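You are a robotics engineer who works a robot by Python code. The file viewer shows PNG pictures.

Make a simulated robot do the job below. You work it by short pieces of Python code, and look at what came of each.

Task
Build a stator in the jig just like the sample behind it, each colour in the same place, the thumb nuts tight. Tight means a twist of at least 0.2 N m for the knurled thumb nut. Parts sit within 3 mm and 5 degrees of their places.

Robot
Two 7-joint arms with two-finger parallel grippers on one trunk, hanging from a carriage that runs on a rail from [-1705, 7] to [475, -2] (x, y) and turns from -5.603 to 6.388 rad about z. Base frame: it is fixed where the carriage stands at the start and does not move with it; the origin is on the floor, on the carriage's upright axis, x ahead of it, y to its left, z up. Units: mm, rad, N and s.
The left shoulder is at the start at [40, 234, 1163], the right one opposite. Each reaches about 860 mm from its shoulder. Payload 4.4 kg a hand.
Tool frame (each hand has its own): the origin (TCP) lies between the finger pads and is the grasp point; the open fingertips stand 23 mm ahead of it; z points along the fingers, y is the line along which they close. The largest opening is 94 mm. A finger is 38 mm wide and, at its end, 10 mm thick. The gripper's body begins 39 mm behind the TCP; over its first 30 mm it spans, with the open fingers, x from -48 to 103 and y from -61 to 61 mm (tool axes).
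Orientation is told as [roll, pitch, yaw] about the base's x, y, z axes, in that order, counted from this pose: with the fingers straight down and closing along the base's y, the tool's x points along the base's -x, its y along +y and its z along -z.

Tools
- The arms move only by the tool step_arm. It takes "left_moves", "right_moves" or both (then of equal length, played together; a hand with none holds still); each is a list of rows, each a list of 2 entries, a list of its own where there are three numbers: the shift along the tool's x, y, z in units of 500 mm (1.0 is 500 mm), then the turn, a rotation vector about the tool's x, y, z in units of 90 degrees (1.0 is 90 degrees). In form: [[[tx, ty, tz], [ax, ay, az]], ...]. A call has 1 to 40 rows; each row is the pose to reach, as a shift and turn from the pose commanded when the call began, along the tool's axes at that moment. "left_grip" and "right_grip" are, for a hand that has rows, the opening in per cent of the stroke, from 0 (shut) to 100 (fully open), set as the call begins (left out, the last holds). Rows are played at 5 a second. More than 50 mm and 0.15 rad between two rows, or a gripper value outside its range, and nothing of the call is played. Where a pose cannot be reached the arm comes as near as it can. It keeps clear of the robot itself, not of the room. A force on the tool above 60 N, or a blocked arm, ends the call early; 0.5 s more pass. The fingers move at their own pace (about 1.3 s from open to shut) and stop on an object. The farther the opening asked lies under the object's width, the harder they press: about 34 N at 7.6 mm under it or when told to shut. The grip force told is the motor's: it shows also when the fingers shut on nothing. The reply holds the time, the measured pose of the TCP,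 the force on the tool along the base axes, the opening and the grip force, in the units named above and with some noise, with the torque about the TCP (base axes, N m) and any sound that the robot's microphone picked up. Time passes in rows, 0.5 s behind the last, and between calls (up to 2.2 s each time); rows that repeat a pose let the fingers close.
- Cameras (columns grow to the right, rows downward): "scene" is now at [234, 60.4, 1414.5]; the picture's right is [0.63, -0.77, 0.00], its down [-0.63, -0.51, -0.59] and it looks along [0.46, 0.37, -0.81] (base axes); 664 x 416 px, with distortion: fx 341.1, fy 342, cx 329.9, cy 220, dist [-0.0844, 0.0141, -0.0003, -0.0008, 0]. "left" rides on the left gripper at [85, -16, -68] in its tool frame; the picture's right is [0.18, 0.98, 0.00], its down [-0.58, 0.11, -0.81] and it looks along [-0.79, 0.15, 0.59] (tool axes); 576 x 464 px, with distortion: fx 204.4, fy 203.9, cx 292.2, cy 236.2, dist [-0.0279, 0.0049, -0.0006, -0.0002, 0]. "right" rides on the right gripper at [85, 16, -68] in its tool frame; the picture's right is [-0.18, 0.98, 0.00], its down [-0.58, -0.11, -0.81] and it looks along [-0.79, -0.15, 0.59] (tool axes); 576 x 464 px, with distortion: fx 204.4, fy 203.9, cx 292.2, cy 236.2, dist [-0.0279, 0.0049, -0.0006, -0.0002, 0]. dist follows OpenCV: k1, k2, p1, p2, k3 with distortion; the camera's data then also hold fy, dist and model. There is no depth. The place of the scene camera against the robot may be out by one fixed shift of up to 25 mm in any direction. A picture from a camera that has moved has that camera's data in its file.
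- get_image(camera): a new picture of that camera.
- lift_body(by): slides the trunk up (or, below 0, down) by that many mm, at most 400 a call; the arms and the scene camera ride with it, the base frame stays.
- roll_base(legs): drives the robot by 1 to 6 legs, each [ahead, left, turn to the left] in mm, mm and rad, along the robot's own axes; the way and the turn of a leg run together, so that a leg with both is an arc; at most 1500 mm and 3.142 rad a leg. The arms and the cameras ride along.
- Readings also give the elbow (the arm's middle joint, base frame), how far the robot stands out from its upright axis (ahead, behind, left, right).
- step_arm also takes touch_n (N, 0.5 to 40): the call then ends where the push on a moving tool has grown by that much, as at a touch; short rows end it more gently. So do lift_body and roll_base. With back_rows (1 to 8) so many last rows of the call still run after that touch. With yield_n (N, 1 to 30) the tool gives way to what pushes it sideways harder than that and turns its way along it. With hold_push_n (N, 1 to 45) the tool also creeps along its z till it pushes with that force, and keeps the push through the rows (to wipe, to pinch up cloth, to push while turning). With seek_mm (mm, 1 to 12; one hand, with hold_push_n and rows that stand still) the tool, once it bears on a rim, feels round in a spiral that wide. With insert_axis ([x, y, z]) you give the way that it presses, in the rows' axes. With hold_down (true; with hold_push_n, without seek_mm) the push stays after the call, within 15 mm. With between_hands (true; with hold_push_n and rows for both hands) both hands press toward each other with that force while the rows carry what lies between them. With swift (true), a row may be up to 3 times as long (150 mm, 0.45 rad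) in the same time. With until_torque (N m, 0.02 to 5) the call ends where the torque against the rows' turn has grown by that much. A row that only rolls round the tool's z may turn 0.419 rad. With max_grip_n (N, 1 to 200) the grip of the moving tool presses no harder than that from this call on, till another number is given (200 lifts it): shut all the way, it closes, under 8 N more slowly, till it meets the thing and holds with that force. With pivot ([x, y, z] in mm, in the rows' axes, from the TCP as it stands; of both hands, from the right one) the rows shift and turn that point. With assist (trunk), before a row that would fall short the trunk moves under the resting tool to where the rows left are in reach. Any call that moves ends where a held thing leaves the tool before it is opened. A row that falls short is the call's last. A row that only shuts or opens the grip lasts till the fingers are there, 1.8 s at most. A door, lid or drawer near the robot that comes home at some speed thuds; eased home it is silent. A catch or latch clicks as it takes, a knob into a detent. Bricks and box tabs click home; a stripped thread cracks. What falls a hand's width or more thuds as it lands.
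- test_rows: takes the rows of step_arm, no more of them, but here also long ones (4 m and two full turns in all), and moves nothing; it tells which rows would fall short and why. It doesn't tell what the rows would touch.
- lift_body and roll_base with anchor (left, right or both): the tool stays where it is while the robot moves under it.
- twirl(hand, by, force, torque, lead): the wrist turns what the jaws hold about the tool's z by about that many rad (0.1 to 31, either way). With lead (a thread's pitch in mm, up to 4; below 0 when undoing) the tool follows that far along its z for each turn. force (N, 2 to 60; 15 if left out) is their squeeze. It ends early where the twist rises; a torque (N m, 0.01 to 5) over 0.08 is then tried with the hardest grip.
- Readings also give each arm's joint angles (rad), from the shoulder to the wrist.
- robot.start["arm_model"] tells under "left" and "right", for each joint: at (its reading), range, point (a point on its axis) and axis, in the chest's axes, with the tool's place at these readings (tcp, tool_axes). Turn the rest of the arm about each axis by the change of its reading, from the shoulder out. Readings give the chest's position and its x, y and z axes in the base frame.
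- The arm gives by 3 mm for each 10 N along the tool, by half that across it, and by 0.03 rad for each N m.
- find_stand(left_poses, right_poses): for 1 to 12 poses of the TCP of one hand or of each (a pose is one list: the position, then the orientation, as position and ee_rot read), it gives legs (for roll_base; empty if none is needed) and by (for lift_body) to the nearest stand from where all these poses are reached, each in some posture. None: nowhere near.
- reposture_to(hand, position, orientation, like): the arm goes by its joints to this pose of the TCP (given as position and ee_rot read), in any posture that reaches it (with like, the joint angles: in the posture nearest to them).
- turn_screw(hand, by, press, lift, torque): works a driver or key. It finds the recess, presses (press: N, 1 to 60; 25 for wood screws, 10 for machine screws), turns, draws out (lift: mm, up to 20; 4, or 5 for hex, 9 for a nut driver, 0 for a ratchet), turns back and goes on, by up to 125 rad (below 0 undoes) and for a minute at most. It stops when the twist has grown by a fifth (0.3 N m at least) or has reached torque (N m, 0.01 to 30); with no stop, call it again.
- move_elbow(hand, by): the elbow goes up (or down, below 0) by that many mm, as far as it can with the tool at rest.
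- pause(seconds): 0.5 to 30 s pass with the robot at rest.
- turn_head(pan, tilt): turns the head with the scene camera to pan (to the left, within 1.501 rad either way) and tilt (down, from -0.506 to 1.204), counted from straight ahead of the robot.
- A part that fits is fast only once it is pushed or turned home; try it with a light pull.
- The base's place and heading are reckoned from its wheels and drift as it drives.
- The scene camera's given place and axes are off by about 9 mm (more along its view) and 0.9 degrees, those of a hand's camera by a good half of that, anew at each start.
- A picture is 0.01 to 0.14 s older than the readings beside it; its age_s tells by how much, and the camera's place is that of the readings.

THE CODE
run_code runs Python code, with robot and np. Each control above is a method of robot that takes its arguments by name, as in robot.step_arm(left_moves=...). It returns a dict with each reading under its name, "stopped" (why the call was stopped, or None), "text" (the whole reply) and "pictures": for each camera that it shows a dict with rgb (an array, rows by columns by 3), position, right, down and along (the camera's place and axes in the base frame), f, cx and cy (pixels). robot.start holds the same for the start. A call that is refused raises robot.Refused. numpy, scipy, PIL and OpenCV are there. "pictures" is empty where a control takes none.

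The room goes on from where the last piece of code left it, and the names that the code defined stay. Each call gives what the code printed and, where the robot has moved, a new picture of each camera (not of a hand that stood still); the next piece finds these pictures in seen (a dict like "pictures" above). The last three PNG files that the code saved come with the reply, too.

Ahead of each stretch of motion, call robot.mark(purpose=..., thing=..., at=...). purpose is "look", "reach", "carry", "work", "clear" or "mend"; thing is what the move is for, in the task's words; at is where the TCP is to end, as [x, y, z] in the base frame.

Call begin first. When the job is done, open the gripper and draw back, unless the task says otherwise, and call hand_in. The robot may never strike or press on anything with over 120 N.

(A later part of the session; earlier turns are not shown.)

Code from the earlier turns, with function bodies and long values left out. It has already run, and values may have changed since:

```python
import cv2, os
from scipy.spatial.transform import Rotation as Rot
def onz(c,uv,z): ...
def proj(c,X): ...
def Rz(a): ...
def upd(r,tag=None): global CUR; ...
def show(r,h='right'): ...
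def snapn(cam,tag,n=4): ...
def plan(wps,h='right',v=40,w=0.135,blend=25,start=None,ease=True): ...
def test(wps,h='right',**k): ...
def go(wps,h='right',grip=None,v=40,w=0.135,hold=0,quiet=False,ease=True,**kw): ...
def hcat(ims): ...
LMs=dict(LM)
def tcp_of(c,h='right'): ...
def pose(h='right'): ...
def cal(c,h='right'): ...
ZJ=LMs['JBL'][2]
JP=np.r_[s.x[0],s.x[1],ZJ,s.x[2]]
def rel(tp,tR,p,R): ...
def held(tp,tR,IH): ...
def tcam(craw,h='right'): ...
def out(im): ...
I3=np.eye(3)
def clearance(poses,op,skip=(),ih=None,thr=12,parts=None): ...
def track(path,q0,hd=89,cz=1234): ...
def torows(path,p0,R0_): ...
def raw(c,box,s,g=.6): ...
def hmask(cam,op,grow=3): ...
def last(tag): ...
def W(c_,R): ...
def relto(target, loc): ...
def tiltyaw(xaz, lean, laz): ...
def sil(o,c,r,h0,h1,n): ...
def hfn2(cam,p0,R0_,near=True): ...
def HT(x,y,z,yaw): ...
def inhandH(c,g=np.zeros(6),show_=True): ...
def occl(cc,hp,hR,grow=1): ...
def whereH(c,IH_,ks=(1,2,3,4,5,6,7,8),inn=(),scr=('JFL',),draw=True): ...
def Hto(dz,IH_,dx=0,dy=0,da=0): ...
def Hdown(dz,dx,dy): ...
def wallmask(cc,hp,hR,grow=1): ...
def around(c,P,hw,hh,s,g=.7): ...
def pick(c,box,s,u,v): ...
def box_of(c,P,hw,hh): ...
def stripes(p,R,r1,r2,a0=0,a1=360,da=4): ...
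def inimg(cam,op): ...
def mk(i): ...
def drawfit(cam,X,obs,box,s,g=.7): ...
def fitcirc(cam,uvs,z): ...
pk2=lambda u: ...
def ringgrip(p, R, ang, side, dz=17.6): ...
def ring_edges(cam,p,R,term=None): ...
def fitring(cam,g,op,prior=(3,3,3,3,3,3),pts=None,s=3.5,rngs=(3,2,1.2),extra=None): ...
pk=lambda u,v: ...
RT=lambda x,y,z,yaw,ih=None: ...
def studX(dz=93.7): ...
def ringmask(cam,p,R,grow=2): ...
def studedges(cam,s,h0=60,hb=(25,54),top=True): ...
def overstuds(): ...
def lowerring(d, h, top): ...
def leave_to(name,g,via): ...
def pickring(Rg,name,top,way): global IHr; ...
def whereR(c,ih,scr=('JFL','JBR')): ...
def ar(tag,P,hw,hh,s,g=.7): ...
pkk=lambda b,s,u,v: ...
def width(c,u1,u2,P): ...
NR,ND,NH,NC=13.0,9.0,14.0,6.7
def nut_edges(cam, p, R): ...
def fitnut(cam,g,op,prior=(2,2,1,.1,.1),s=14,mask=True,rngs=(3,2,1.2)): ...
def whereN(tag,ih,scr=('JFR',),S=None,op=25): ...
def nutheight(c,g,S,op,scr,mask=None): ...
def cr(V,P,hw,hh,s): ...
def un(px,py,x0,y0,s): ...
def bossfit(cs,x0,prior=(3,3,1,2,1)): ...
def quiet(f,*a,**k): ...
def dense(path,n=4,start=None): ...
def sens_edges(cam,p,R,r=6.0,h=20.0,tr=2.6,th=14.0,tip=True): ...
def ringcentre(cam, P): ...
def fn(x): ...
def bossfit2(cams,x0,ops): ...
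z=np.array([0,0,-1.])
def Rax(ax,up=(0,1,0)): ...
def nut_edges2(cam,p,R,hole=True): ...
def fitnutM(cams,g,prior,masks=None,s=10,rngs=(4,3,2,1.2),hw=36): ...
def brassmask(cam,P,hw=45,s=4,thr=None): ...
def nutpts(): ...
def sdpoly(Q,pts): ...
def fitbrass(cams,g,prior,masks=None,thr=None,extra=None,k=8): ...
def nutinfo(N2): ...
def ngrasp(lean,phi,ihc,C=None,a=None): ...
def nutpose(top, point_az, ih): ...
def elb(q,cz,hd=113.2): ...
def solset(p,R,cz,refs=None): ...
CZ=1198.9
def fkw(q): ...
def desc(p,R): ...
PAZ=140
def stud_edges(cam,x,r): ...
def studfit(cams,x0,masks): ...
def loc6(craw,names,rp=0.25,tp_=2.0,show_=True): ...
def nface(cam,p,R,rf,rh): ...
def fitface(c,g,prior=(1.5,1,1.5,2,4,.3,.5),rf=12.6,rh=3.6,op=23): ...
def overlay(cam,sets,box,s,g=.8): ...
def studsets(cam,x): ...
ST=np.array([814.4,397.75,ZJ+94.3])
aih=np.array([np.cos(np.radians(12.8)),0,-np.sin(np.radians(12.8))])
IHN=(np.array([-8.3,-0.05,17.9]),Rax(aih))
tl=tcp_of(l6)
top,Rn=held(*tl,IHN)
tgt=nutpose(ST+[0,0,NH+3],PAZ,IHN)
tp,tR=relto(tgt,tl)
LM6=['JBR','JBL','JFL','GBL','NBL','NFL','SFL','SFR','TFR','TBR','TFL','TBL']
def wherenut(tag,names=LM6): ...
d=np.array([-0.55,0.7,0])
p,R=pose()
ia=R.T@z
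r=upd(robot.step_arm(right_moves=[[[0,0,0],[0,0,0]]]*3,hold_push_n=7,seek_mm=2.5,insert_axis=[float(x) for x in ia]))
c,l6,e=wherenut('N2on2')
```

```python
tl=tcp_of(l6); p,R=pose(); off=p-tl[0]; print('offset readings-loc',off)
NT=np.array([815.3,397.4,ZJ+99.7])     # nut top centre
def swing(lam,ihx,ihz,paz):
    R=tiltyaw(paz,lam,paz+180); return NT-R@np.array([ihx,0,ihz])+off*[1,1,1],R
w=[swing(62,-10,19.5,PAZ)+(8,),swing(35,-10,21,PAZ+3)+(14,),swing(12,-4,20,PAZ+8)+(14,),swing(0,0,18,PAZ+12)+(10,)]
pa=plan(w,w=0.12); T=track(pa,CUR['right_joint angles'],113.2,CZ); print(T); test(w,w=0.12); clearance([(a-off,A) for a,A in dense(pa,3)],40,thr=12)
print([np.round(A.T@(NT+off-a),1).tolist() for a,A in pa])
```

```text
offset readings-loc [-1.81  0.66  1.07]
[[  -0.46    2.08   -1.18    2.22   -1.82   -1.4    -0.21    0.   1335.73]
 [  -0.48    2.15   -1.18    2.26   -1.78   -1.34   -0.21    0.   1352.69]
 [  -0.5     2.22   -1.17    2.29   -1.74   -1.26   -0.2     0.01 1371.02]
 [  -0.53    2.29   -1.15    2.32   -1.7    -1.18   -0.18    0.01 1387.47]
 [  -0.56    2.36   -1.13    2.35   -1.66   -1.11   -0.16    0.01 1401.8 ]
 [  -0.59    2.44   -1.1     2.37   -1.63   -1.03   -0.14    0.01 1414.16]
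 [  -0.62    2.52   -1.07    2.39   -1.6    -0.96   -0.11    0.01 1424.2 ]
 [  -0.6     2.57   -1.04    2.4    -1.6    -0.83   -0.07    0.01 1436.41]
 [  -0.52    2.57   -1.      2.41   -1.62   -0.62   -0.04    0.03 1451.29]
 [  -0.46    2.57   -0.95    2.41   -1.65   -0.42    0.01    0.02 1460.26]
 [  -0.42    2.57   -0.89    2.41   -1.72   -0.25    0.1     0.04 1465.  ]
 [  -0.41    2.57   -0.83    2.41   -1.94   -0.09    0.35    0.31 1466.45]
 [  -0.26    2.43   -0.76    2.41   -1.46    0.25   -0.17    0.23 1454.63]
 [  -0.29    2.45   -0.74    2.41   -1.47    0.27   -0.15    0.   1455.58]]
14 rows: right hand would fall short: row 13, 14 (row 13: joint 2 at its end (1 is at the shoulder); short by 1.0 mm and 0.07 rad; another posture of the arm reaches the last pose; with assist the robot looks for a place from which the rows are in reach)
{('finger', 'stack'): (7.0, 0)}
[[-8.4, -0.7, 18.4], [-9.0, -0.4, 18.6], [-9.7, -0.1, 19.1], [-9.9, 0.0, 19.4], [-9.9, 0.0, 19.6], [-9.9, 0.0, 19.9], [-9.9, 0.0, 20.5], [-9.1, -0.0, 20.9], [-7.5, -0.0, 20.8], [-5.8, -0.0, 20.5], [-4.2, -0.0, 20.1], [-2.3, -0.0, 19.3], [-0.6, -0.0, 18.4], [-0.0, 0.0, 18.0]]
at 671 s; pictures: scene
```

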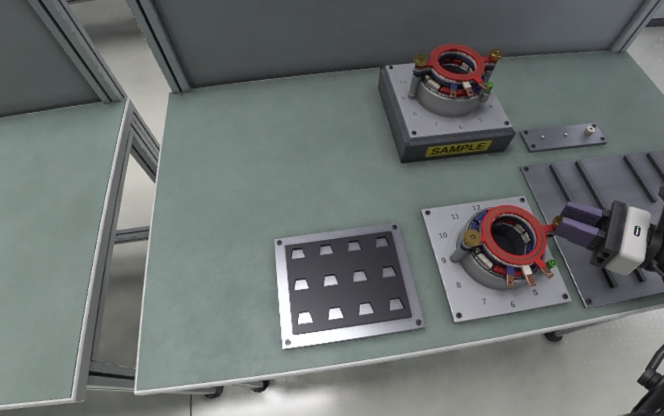

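```python
robot.mark(purpose='reach',thing='thumb nut (second), from above, to tighten it',at=[float(x) for x in NT+[0,0,15]])
rows=[[[0,0,0],[0,0,0]]]+torows(plan([w[0]],w=0.12),p,R)
r=upd(robot.step_arm(right_moves=rows,right_grip=42/94*100,max_grip_n=200)); show(r)
r=upd(robot.lift_body(by=120,anchor='right')); show(r); print(r['right_elbow'],r['chest position'])
c=snapn('right','N2rel',6); out(raw(c,(225,160,365,290),7,.7))
```

```text
t 674.3 stop None p [825.2, 390.5, 980.0] rot [0.011, 1.074, -0.693] F [-0.6, -0.2, -0.3] T [-0.01, 0.02, 0.0] open 42.0 0.0 q [-0.496, 2.248, -1.169, 2.309, -1.716, -1.218, -0.195]
   ["right joints allow a turn about the tool's z of: [3.142, -2.793]"]
t 676.8 stop None p [824.2, 389.3, 979.5] rot [0.016, 1.075, -0.687] F [-0.9, 0.3, 0.3] T [0.02, -0.03, 0.02] open 42.0 0.1 q [-0.606, 1.868, -0.944, 2.089, -1.702, -1.018, -0.319]
[982.1, 327.1, 1377.1] [472.5, -1.9, 1318.2]
at 677 s; pictures: scene, right, left, o245.png
```

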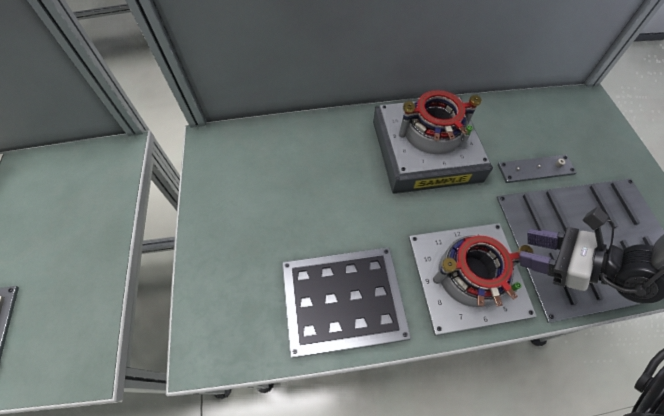

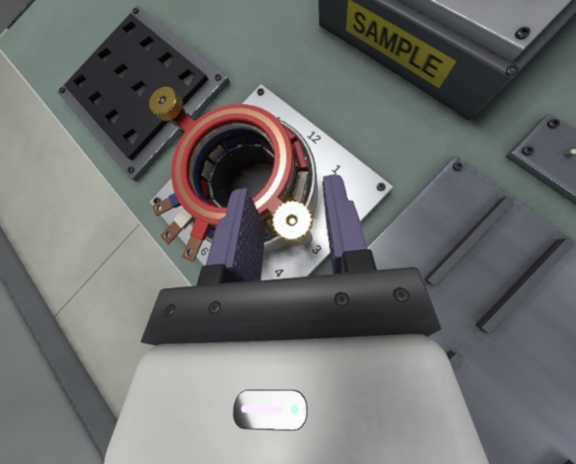

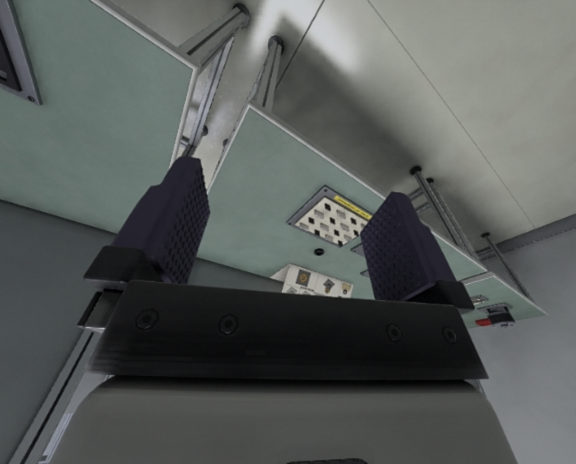

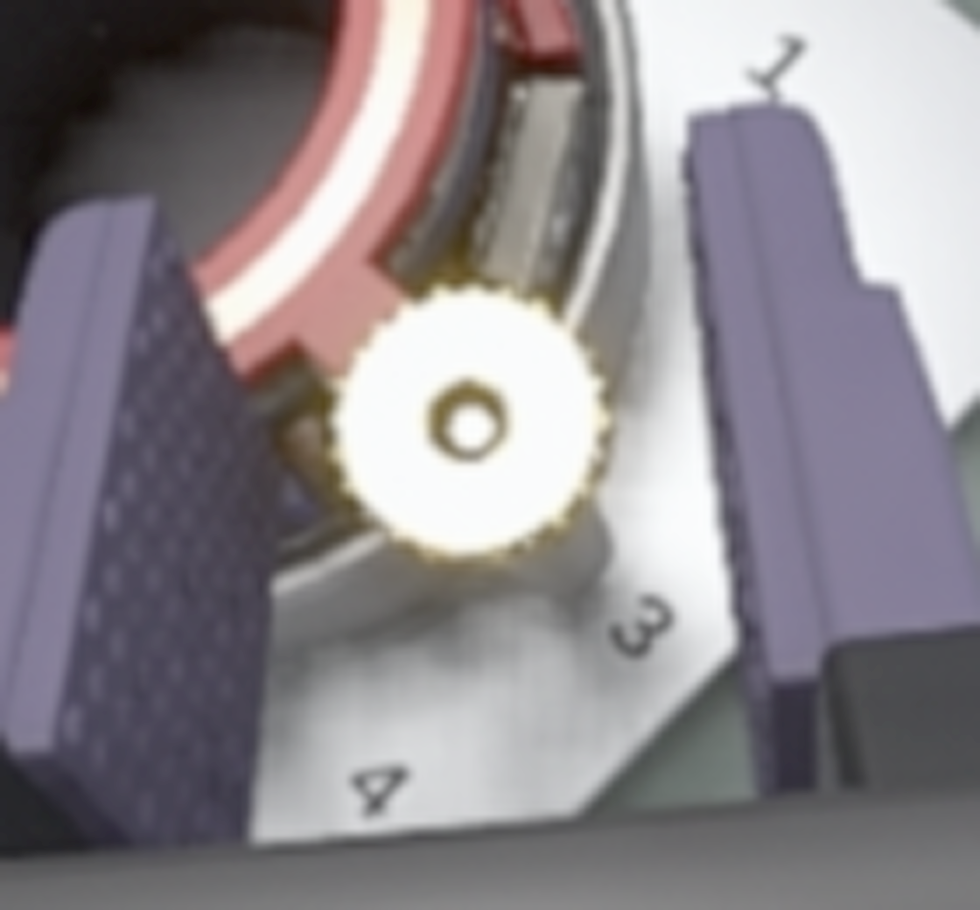

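```python
l6=loc6(c,['JBR','JBL','JFL','GBL','NBL','NFL','SFR','TFR','TBR','TFL','TBL']); c6=cal(l6); tl=tcp_of(l6); p,R=pose(); off=p-tl[0]; print('off',off,np.degrees(Rot.from_matrix(R@tl[1].T).as_rotvec()))
uh=un(469,419,225,160,7); ut=un(469,427,225,160,7); print(onz(c6,uh,ZJ+99.7),onz(c6,ut,ZJ+94.3))
NT=onz(c6,uh,ZJ+99.7); CZ=1318.2
for daz in (12,35):
    w=[swing(35,-10,21,PAZ+daz*.25)+(14,),swing(12,-4,20,PAZ+daz*.65)+(14,),swing(0,0,17,PAZ+daz)+(10,)]
    pa=plan(w,w=0.12); T=track(pa,CUR['right_joint angles'],113.2,CZ); print(T); test(w,w=0.12); clearance([(a-off,A) for a,A in dense(pa,3)],42,thr=12)
```

```text
loc6 [ 1.5  -0.38 -0.43 -0.    0.12  0.1 ] {'JBR': [-0.12, 0.02], 'JBL': [-0.13, 0.22], 'JFL': [0.08, -0.04], 'GBL': [0.06, -0.53], 'NBL': [-0.07, 0.49], 'NFL': [0.04, -0.05], 'SFR': [0.04, -0.07], 'TFR': [-0.02, 0.28], 'TBR': [0.23, -0.07], 'TFL': [-0.05, -0.03], 'TBL': [-0.0, -0.07]}
off [-1.27  0.43  0.38] [ 0.   -0.12 -0.1 ]
[816.19 397.9  961.41] [815.3  397.57 956.01]
[[  -0.61    1.89   -0.94    2.1    -1.68   -0.99   -0.32    0.   1384.16]
 [  -0.61    1.94   -0.92    2.14   -1.62   -0.89   -0.34    0.01 1399.6 ]
 [  -0.63    2.     -0.9     2.18   -1.54   -0.79   -0.37    0.01 1415.71]
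 [  -0.65    2.06   -0.86    2.21   -1.46   -0.69   -0.4     0.01 1430.41]
 [  -0.68    2.12   -0.81    2.23   -1.36   -0.6    -0.44    0.02 1442.76]
 [  -0.74    2.2    -0.75    2.25   -1.25   -0.52   -0.49    0.02 1451.88]
 [  -0.82    2.28   -0.7     2.26   -1.14   -0.48   -0.53    0.02 1458.19]
 [  -0.89    2.38   -0.65    2.27   -1.04   -0.44   -0.55    0.02 1461.11]
 [  -0.97    2.49   -0.62    2.27   -0.96   -0.41   -0.55    0.01 1459.53]
 [  -1.02    2.57   -0.59    2.27   -0.88   -0.36   -0.59    0.02 1456.05]
 [  -1.01    2.57   -0.57    2.27   -0.78   -0.32   -0.68    0.03 1457.09]]
11 rows: every row is in reach
{('finger', 'stack'): (7.9, 2)}
[[  -0.61    1.89   -0.94    2.1    -1.69   -0.98   -0.32    0.   1384.4 ]
 [  -0.62    1.95   -0.92    2.13   -1.65   -0.89   -0.33    0.01 1400.23]
 [  -0.64    2.01   -0.89    2.16   -1.61   -0.78   -0.35    0.01 1416.47]
 [  -0.66    2.07   -0.85    2.18   -1.56   -0.68   -0.36    0.01 1431.21]
 [  -0.68    2.13   -0.81    2.2    -1.5    -0.58   -0.39    0.01 1443.36]
 [  -0.72    2.19   -0.76    2.22   -1.44   -0.49   -0.45    0.02 1451.97]
 [  -0.78    2.26   -0.71    2.23   -1.35   -0.43   -0.52    0.02 1458.34]
 [  -0.86    2.35   -0.67    2.24   -1.26   -0.4    -0.59    0.02 1461.98]
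 [  -0.94    2.45   -0.64    2.25   -1.17   -0.39   -0.65    0.02 1461.25]
 [  -1.02    2.55   -0.62    2.26   -1.09   -0.41   -0.72    0.02 1455.16]
 [  -1.02    2.57   -0.59    2.27   -0.89   -0.34   -0.96    0.07 1456.53]
 [  -1.01    2.57   -0.57    2.27   -0.78   -0.32   -1.09    0.04 1457.09]]
12 rows: every row is in reach
{('finger', 'stack'): (7.9, 2)}
at 677 s; pictures: scene
```

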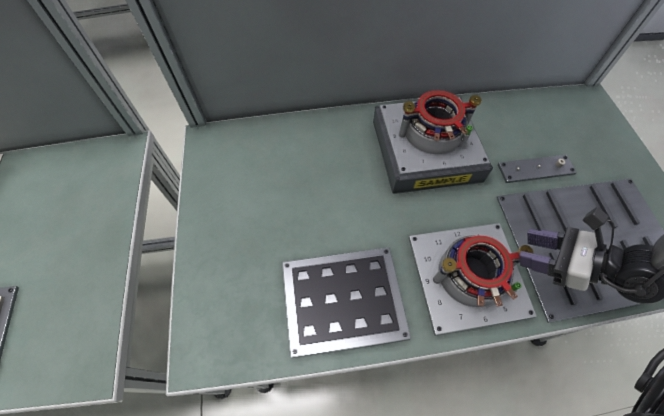

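```python
NT=np.array([815.4,397.6,ZJ+99.7]); daz=35
w=[swing(35,-10,21,PAZ+daz*.25)+(14,),swing(12,-4,20,PAZ+daz*.65)+(14,),swing(0,0,16,PAZ+daz)+(10,)]
r=go(w,w=0.11,hold=1); print(r['right_elbow'])
c=snapn('right','N2v',6); out(raw(c,(225,140,365,270),7,.7))
for n,P in LMs.items():
    u=proj(cal(c),P)
    if 0<u[0]<576 and 0<u[1]<300: print(n,np.round(u))
```

```text
t 680.0 stop None p [815.4, 396.5, 978.2] rot [-0.004, 0.002, -0.084] F [-0.1, 0.1, -0.6] T [-0.02, 0.0, -0.02] open 42.0 0.0 q [-1.007, 2.56, -0.569, 2.274, -0.763, -0.307, -1.112]
   ["right joints allow a turn about the tool's z of: [6.283, -1.92]"]
[765.2, 462.3, 1454.0]
GBL [472. 150.]
GBR [408. 286.]
JBR [403. 129.]
NBL [555. 165.]
NBR [481. 250.]
NFL [513. 173.]
NFR [456. 253.]
JFR [208. 176.]
at 680 s; pictures: scene, right, o246.png
```

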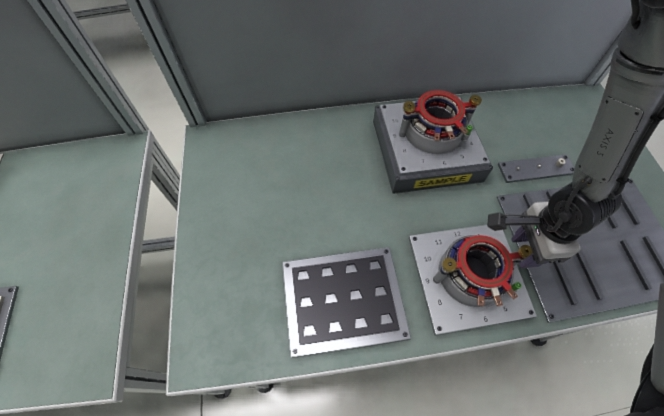

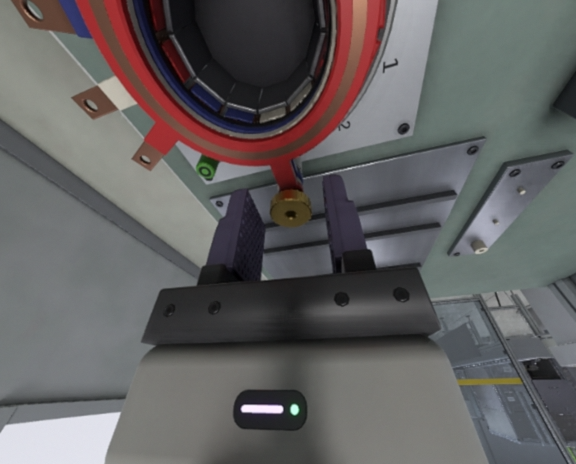

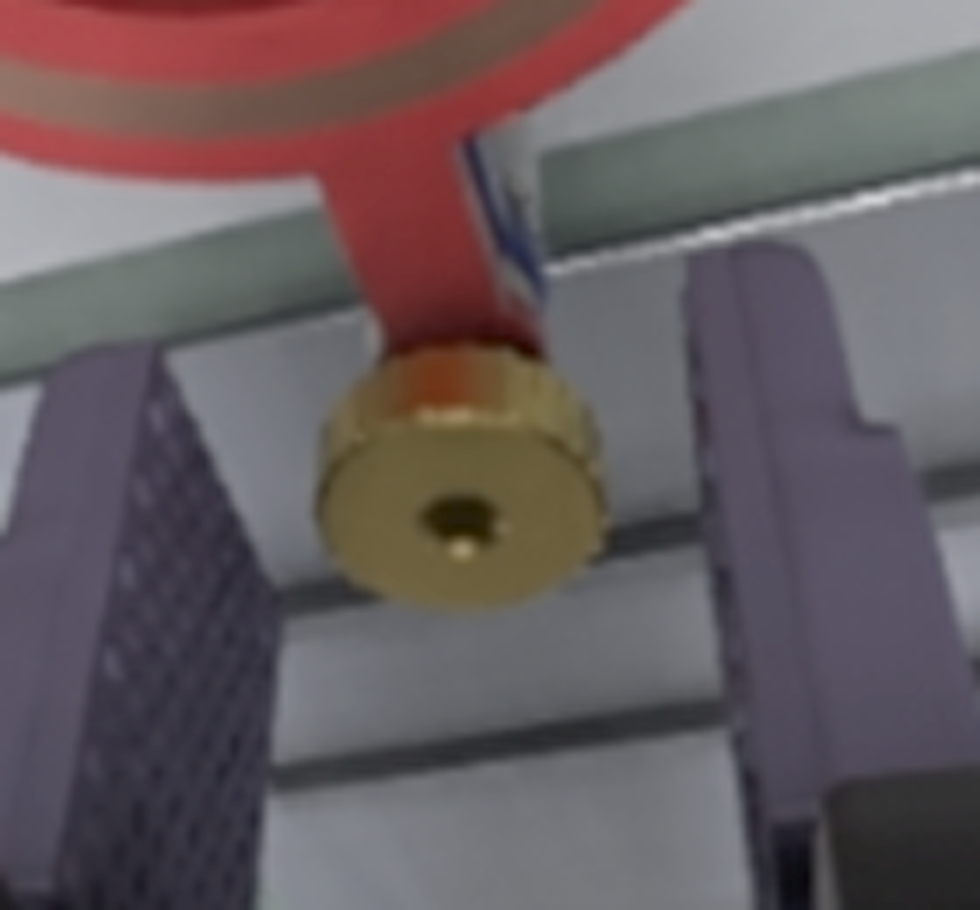

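```python
l6=loc6(c,['JBR','GBL','NBL','NFL','NFR','NBR']); c6=cal(l6); tl=tcp_of(l6); print('TCP loc',tl[0],'rel stud',tl[0]-[815.3,397.6,ZJ])
Rr,im2=fitring(c6,(JP[:3]+[-.5,.2,81.3],Rz(JP[3])),42,prior=(2,2,.5,.2,.2,.5),s=3); print('ring',Rr[0]-JP[:3])
N,im=fitnut(c6,(np.array([815.6,397.7,ZJ+99.7]),I3),42,prior=(1,1,1,4,4),mask=hmask(c6,42,1),s=14,rngs=(3,2,1.2)); print('nut top',N[0]-[0,0,ZJ],N[1][:,2],'in hand',rel(*tl,*N)[0])
g=rel(*tl,*N); ih,im3=fitface(c,g,prior=(1,1,1,4,4,.3,.5),op=42); print('world',held(*tl,ih)[0]-[0,0,ZJ],held(*tl,ih)[1][:,2])
out(hcat([im,im3]))
```

```text
loc6 [ 1.49  0.96 -2.54  0.07 -0.09 -0.03] {'JBR': [-0.1, -0.08], 'GBL': [0.22, -0.13], 'NBL': [-0.44, 0.41], 'NFL': [0.04, 0.03], 'NFR': [0.45, -0.22], 'NBR': [0.03, 0.07]}
TCP loc [814.63 398.68 976.57] rel stud [ -0.67   1.08 114.85]
edgefit [ 2.55  1.47 -2.96 -2.07  0.87 -0.47] n 137 med|r| 0.17
ring [ 2.06  1.66 78.34]
edgefit [ 0.98  0.6  -1.96 -0.63 -0.29] n 45 med|r| 0.14
nut top [816.56 398.35  97.74] [-0.    0.01  1.  ] in hand [-1.96 -0.13 17.11]
edgefit [ 1.54 -0.46 -1.99  1.36  0.77  0.6  -0.51] n 65 med|r| 0.19
top [-3.54 -0.48 19.1 ] axis [-0.01 -0.01 -1.  ] 89.03873550139284 bottom [-3.41 -0.28 33.09]
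world [818.11 397.87  95.76] [ 0.01 -0.01  1.  ]
at 680 s; pictures: o247.png
```

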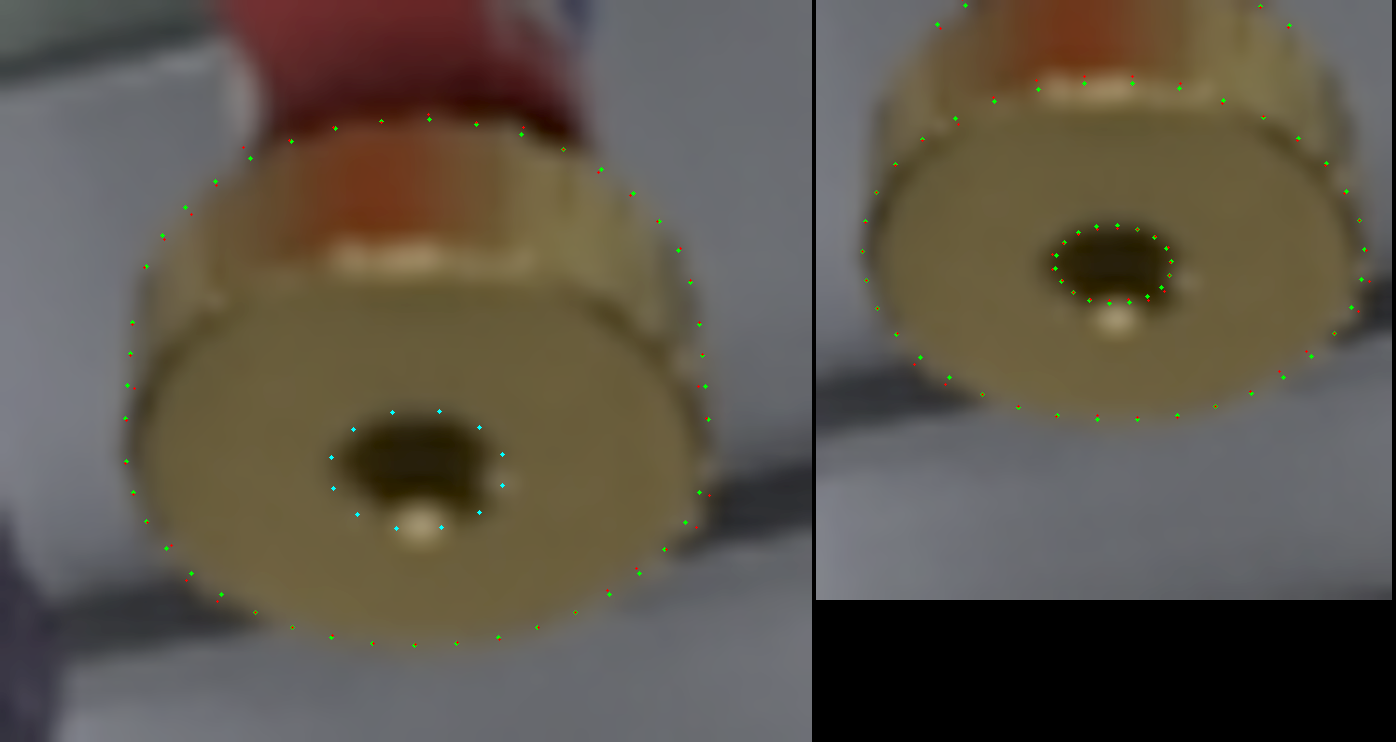

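```python
for t,op in (('N1t2',37.6),('n1chk',37.6),('n1done',38.3),('N2v',42)):
    cc=last(t); ih,im=fitnut(tcam(cc),(np.array([-.5,0,15.5]),Rax([0,0,-1])),op,prior=(3,3,3,.3,.3),mask=hmask(cal(cc),op,1),s=10,rngs=(4,3,2,1.2))
    Rr,im2=quiet(fitring,cal(cc),(JP[:3]+[-.5,.2,81.3],Rz(JP[3])),op,prior=(3,3,3,.05,.05,.5),s=3,rngs=(4,3,2,1.2)); tp_,tR_=tcp_of(cc)
    print(t,'in hand',ih[0],'TCP rel ring',tp_-Rr[0],'nut rel ring',tp_+tR_@ih[0]-Rr[0],'az',round(np.degrees(np.arctan2(tR_[1,0],tR_[0,0]))))
```

```text
edgefit [-0.28  0.22  0.53 -0.02 -0.11] n 46 med|r| 0.21
N1t2 in hand [-0.21  0.22 14.97] TCP rel ring [-77.13   0.19  30.25] nut rel ring [-77.24   0.06  15.27] az -11
edgefit [-0.35  0.24  0.61 -0.03 -0.12] n 46 med|r| 0.2
n1chk in hand [-0.14  0.24 14.89] TCP rel ring [-77.14   0.18  30.26] nut rel ring [-77.17   0.02  15.37] az -11
edgefit [-0.56  0.21  0.53 -0.03  0.  ] n 46 med|r| 0.12
n1done in hand [ 0.06  0.21 14.97] TCP rel ring [-78.41   1.03  29.63] nut rel ring [-78.15   1.24  14.67] az 125
edgefit [ 1.49 -0.21 -1.62 -0.03 -0.05] n 46 med|r| 0.12
N2v in hand [-1.99 -0.2  17.12] TCP rel ring [76.16  0.27 35.57] nut rel ring [78.09 -0.16 18.45] az 175
at 680 s; pictures: none, as the robot has not moved
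```

```python
r=upd(robot.step_arm(right_moves=[[[-2.0/500,-0.43/500,2.3/500],[0,0,0]]],right_grip=34/94*100)); show(r)
cc=snapn('right','N2v2',6); ih,im=fitnut(tcam(cc),(np.array([0,0,15.]),Rax([0,0,-1])),34,prior=(3,3,3,.3,.3),mask=hmask(cal(cc),34,1),s=10,rngs=(4,3,2,1.2)); print(ih[0]); out(im)
```

```text
t 680.8 stop None p [815.5, 397.2, 975.8] rot [-0.004, 0.002, -0.084] F [0.3, 0.6, -0.8] T [-0.01, 0.01, -0.02] open 34.4 0.1 q [-1.012, 2.543, -0.564, 2.265, -0.738, -0.302, -1.145]
   ["right joints allow a turn about the tool's z of: [6.283, -1.92]"]
edgefit [-0.43 -0.36  0.38 -0.11 -0.01] n 43 med|r| 0.25
[ 0.43 -0.35 14.62]
at 681 s; pictures: scene, right, o248.png
```

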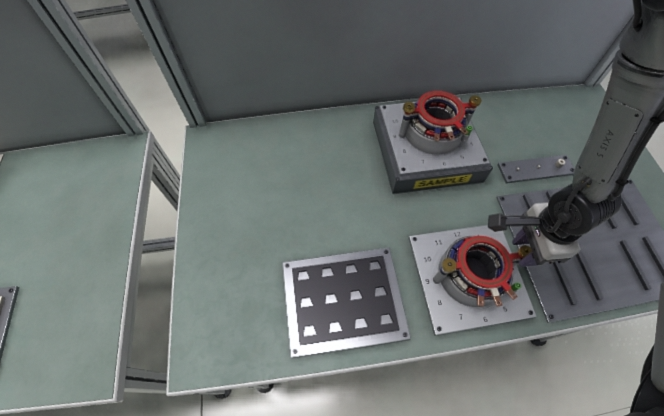

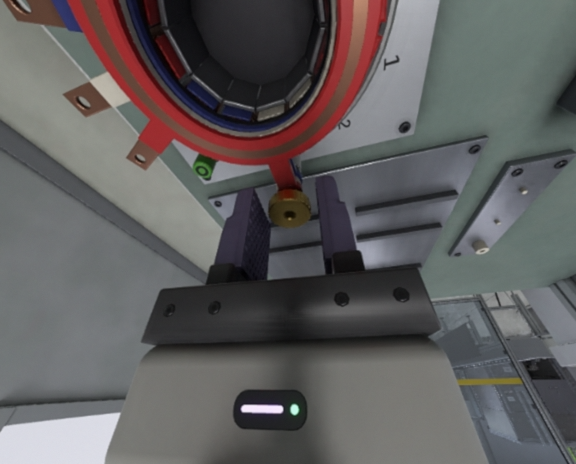

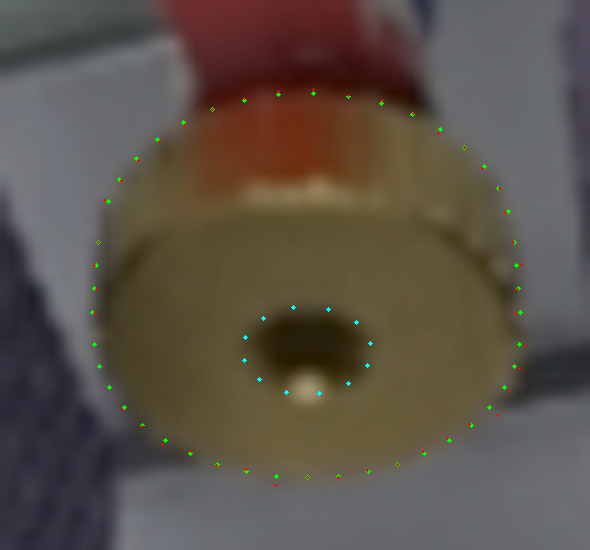

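```python
robot.mark(purpose='work',thing='thumb nut (3 o\'clock stud), tighten',at=[815.4,397.3,972.0])
r=upd(robot.twirl(hand='right',by=31,lead=1.0,torque=0.3,force=15)); show(r); print(r['right_elbow'])
def nutchk(tag):
    cc=snapn('right',tag,6); op=CUR['right_opening']
    ih,im=fitnut(tcam(cc),(np.array([0,0,15.]),Rax([0,0,-1])),op,prior=(3,3,3,.3,.3),mask=hmask(cal(cc),op,1),s=12,rngs=(4,3,2,1.2))
    Rr,im2=quiet(fitring,cal(cc),(JP[:3]+[-.5,.2,81.3],Rz(JP[3])),op,prior=(3,3,3,.05,.05,.5),s=3,rngs=(4,3,2,1.2)); tp_,tR_=tcp_of(cc)
    print('in hand',ih[0],'TCP rel ring',tp_-Rr[0],'nut rel ring',tp_+tR_@ih[0]-Rr[0]); out(hcat([im,im2]))
nutchk('N2t1')
```

```text
t 743.0 stop None p [814.1, 397.9, 975.2] rot [0.003, -0.009, 0.788] F [0.5, 0.4, -0.1] T [-0.03, 0.01, 0.02] open 38.7 0.0 q [0.115, 1.784, -0.979, 2.272, 1.096, -0.794, 1.967]
   ['fingers rolled: 21.118', 'strokes: 7']
[1010.9, 284.8, 1372.9]
edgefit [-0.01  0.05 -0.19 -0.22 -0.13] n 46 med|r| 0.19
in hand [ 0.02  0.07 15.19] TCP rel ring [77.58 -1.77 30.72] nut rel ring [77.6  -1.62 15.53]
at 743 s; pictures: scene, right, o249.png
```

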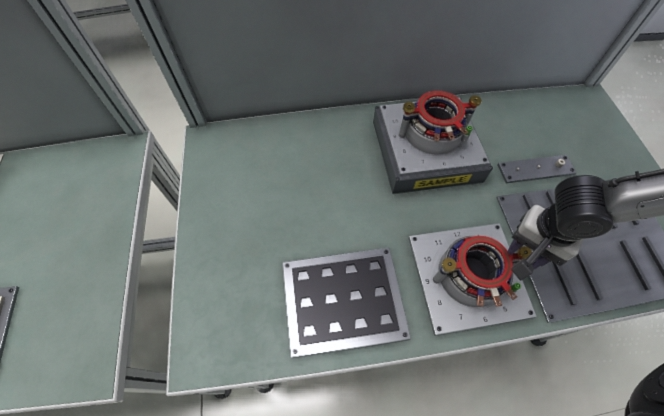

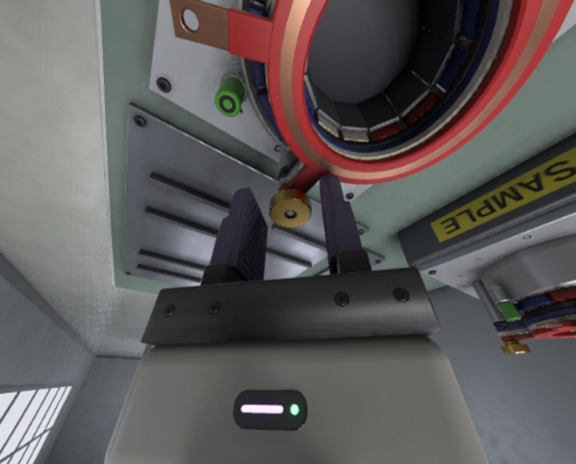

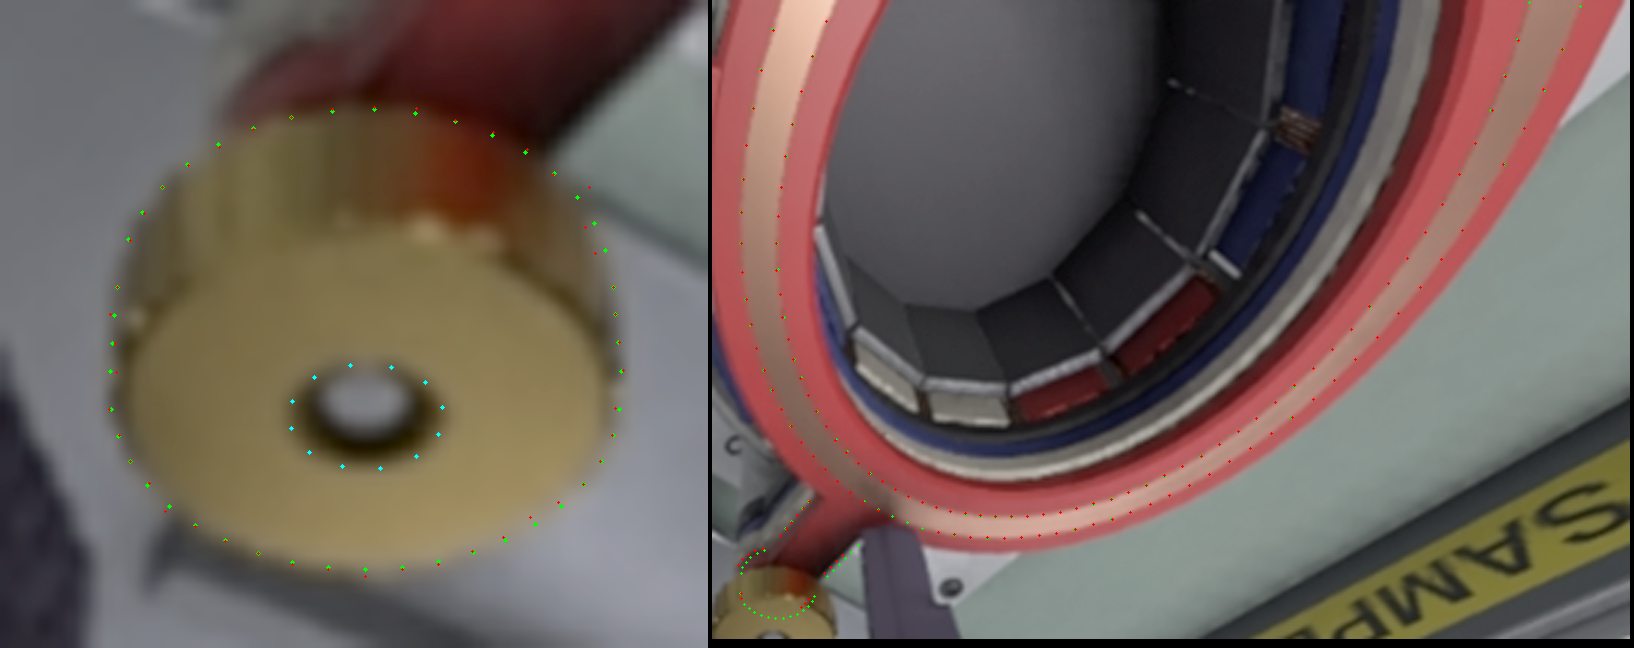

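```python
r=upd(robot.twirl(hand='right',by=15,lead=1.0,torque=0.3,force=15)); show(r); print(r['right_elbow'])
nutchk('N2t2')
```

```text
t 805.0 stop None p [814.5, 397.3, 973.3] rot [-0.009, -0.005, 1.506] F [0.4, -0.3, 0.6] T [0.01, 0.03, 0.01] open 37.1 0.0 q [0.047, 1.787, -0.92, 2.269, 1.094, -0.785, 1.26]
   ['fingers rolled: 14.992', 'strokes: 6']
[1005.1, 285.9, 1375.1]
edgefit [ 0.34 -0.19 -0.96 -0.13 -1.88] n 46 med|r| 0.17
in hand [-0.19 -0.18 15.96] TCP rel ring [78.09 -1.48 29.56] nut rel ring [78.41 -1.23 13.6 ]
at 805 s; pictures: scene, right, o250.png
```

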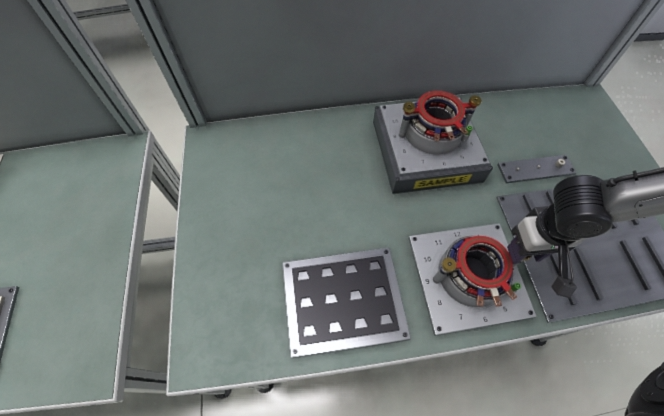

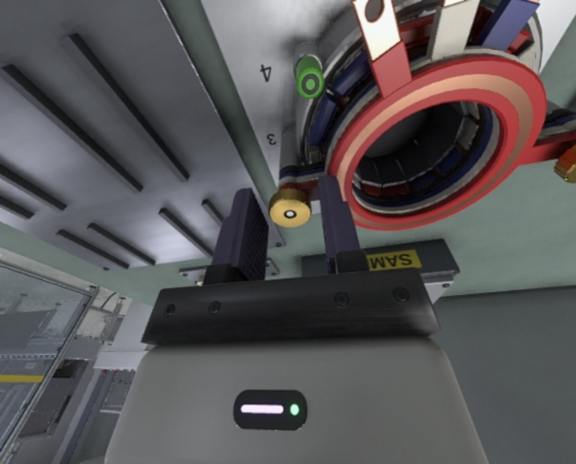

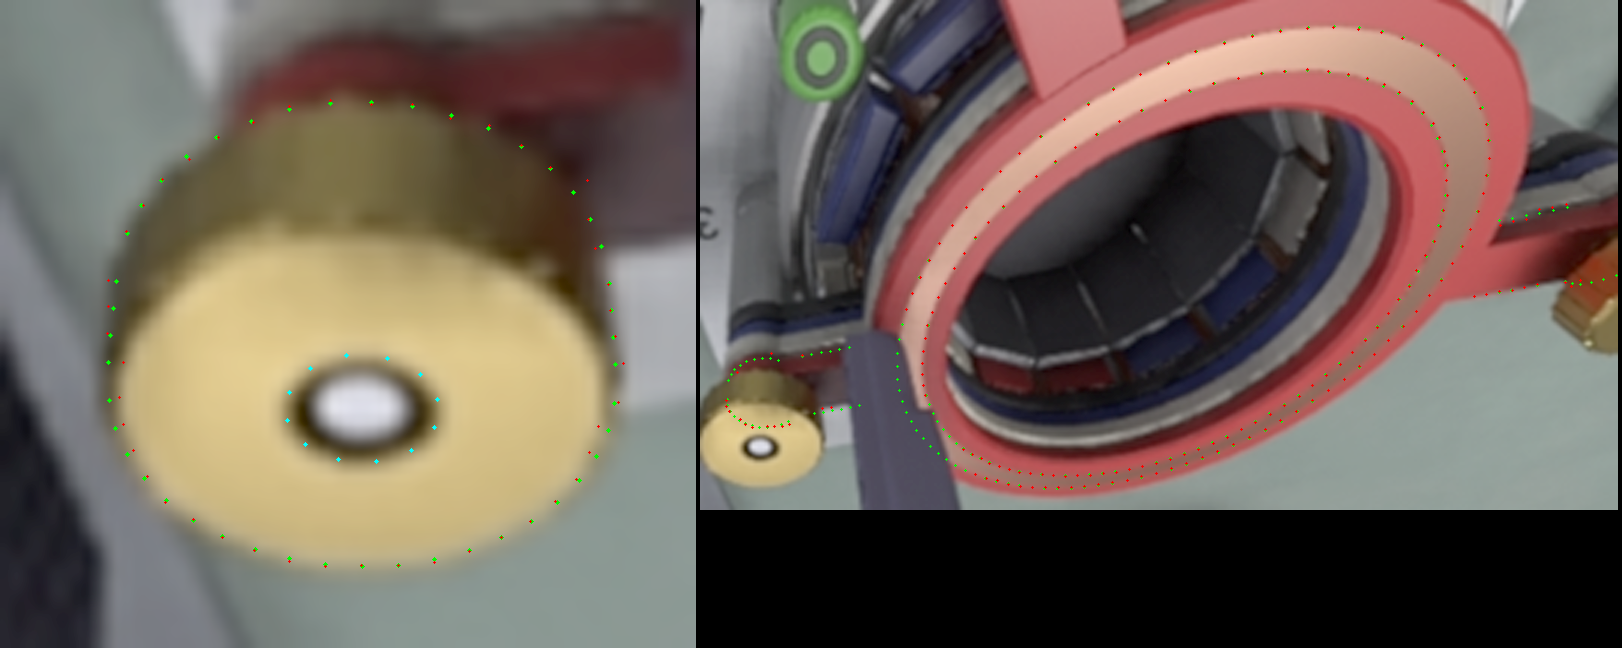

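```python
r=upd(robot.twirl(hand='right',by=8,lead=1.0,torque=0.3,force=25)); show(r); print(r['right_elbow'])
nutchk('N2t3')
```

```text
t 829.4 stop the twist at the wrist rose to the torque asked for p [814.3, 395.0, 971.8] rot [0.0, 0.01, -2.308] F [0.4, -0.4, 0.1] T [-0.02, 0.0, -0.01] open 39.4 0.0 q [-0.326, 1.888, -0.651, 2.269, 1.052, -0.641, -1.093]
   ['fingers rolled: 1.641', 'strokes: 3', 'stopped: the twist at the wrist rose to the torque asked for']
[983.4, 321.1, 1403.4]
edgefit [-0.34 -0.1   1.41  0.11 -0.02] n 45 med|r| 0.25
in hand [ 0.34 -0.11 13.59] TCP rel ring [79.59 -0.54 29.48] nut rel ring [79.83 -0.11 15.89]
at 829 s; pictures: scene, right, o251.png
```

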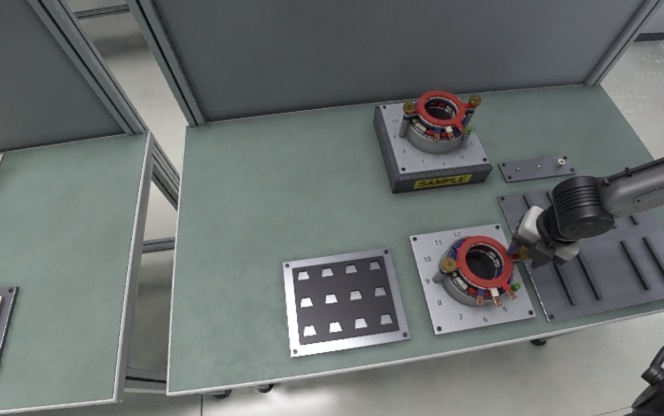

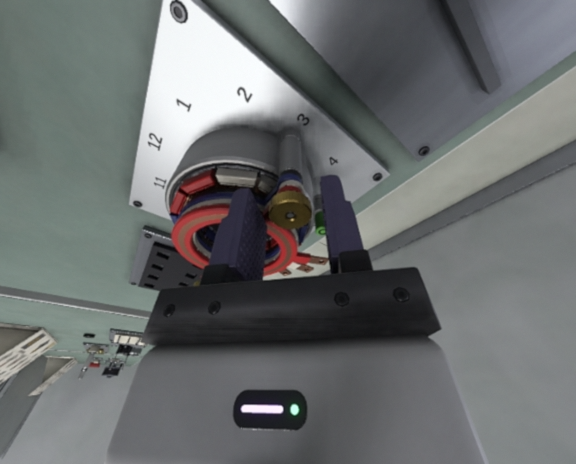

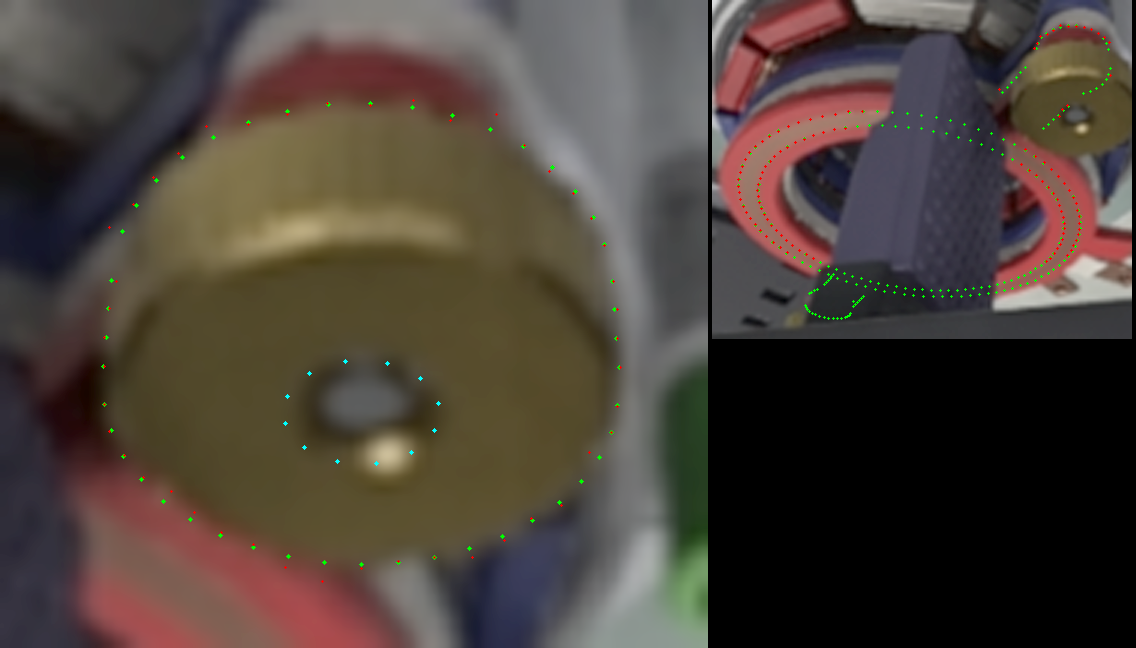

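```python
p,R=pose()
w=[(p+[0,0,30],R,20),(np.array([900,430,1090]),R)]
test(w); 
robot.mark(purpose='clear',thing='stator',at=[900.,430.,1090.])
r=go(w,grip=94); print(r['right_elbow'])
c=snapn('right','final',6); s_=snapn('scene','finalS',6)
out(cv2.resize(c['rgb'][:300],None,fx=3,fy=3,interpolation=cv2.INTER_CUBIC)); out(hcat([raw(s_,(385,80,505,200),7,.8),raw(s_,(420,210,540,330),7,.8)]))
```

```text
7 rows: every row is in reach
t 831.3 stop None p [898.5, 428.3, 1089.8] rot [-0.001, 0.01, -2.308] F [0.2, -0.1, 0.5] T [0.01, -0.01, -0.01] open 94.2 0.0 q [-0.045, 2.264, -0.93, 2.178, 1.909, -0.463, -1.944]
   ["right joints allow a turn about the tool's z of: [5.76, -1.047]"]
[939.3, 274.6, 1536.7]
at 831 s; pictures: scene, right, o252.png, o253.png
```

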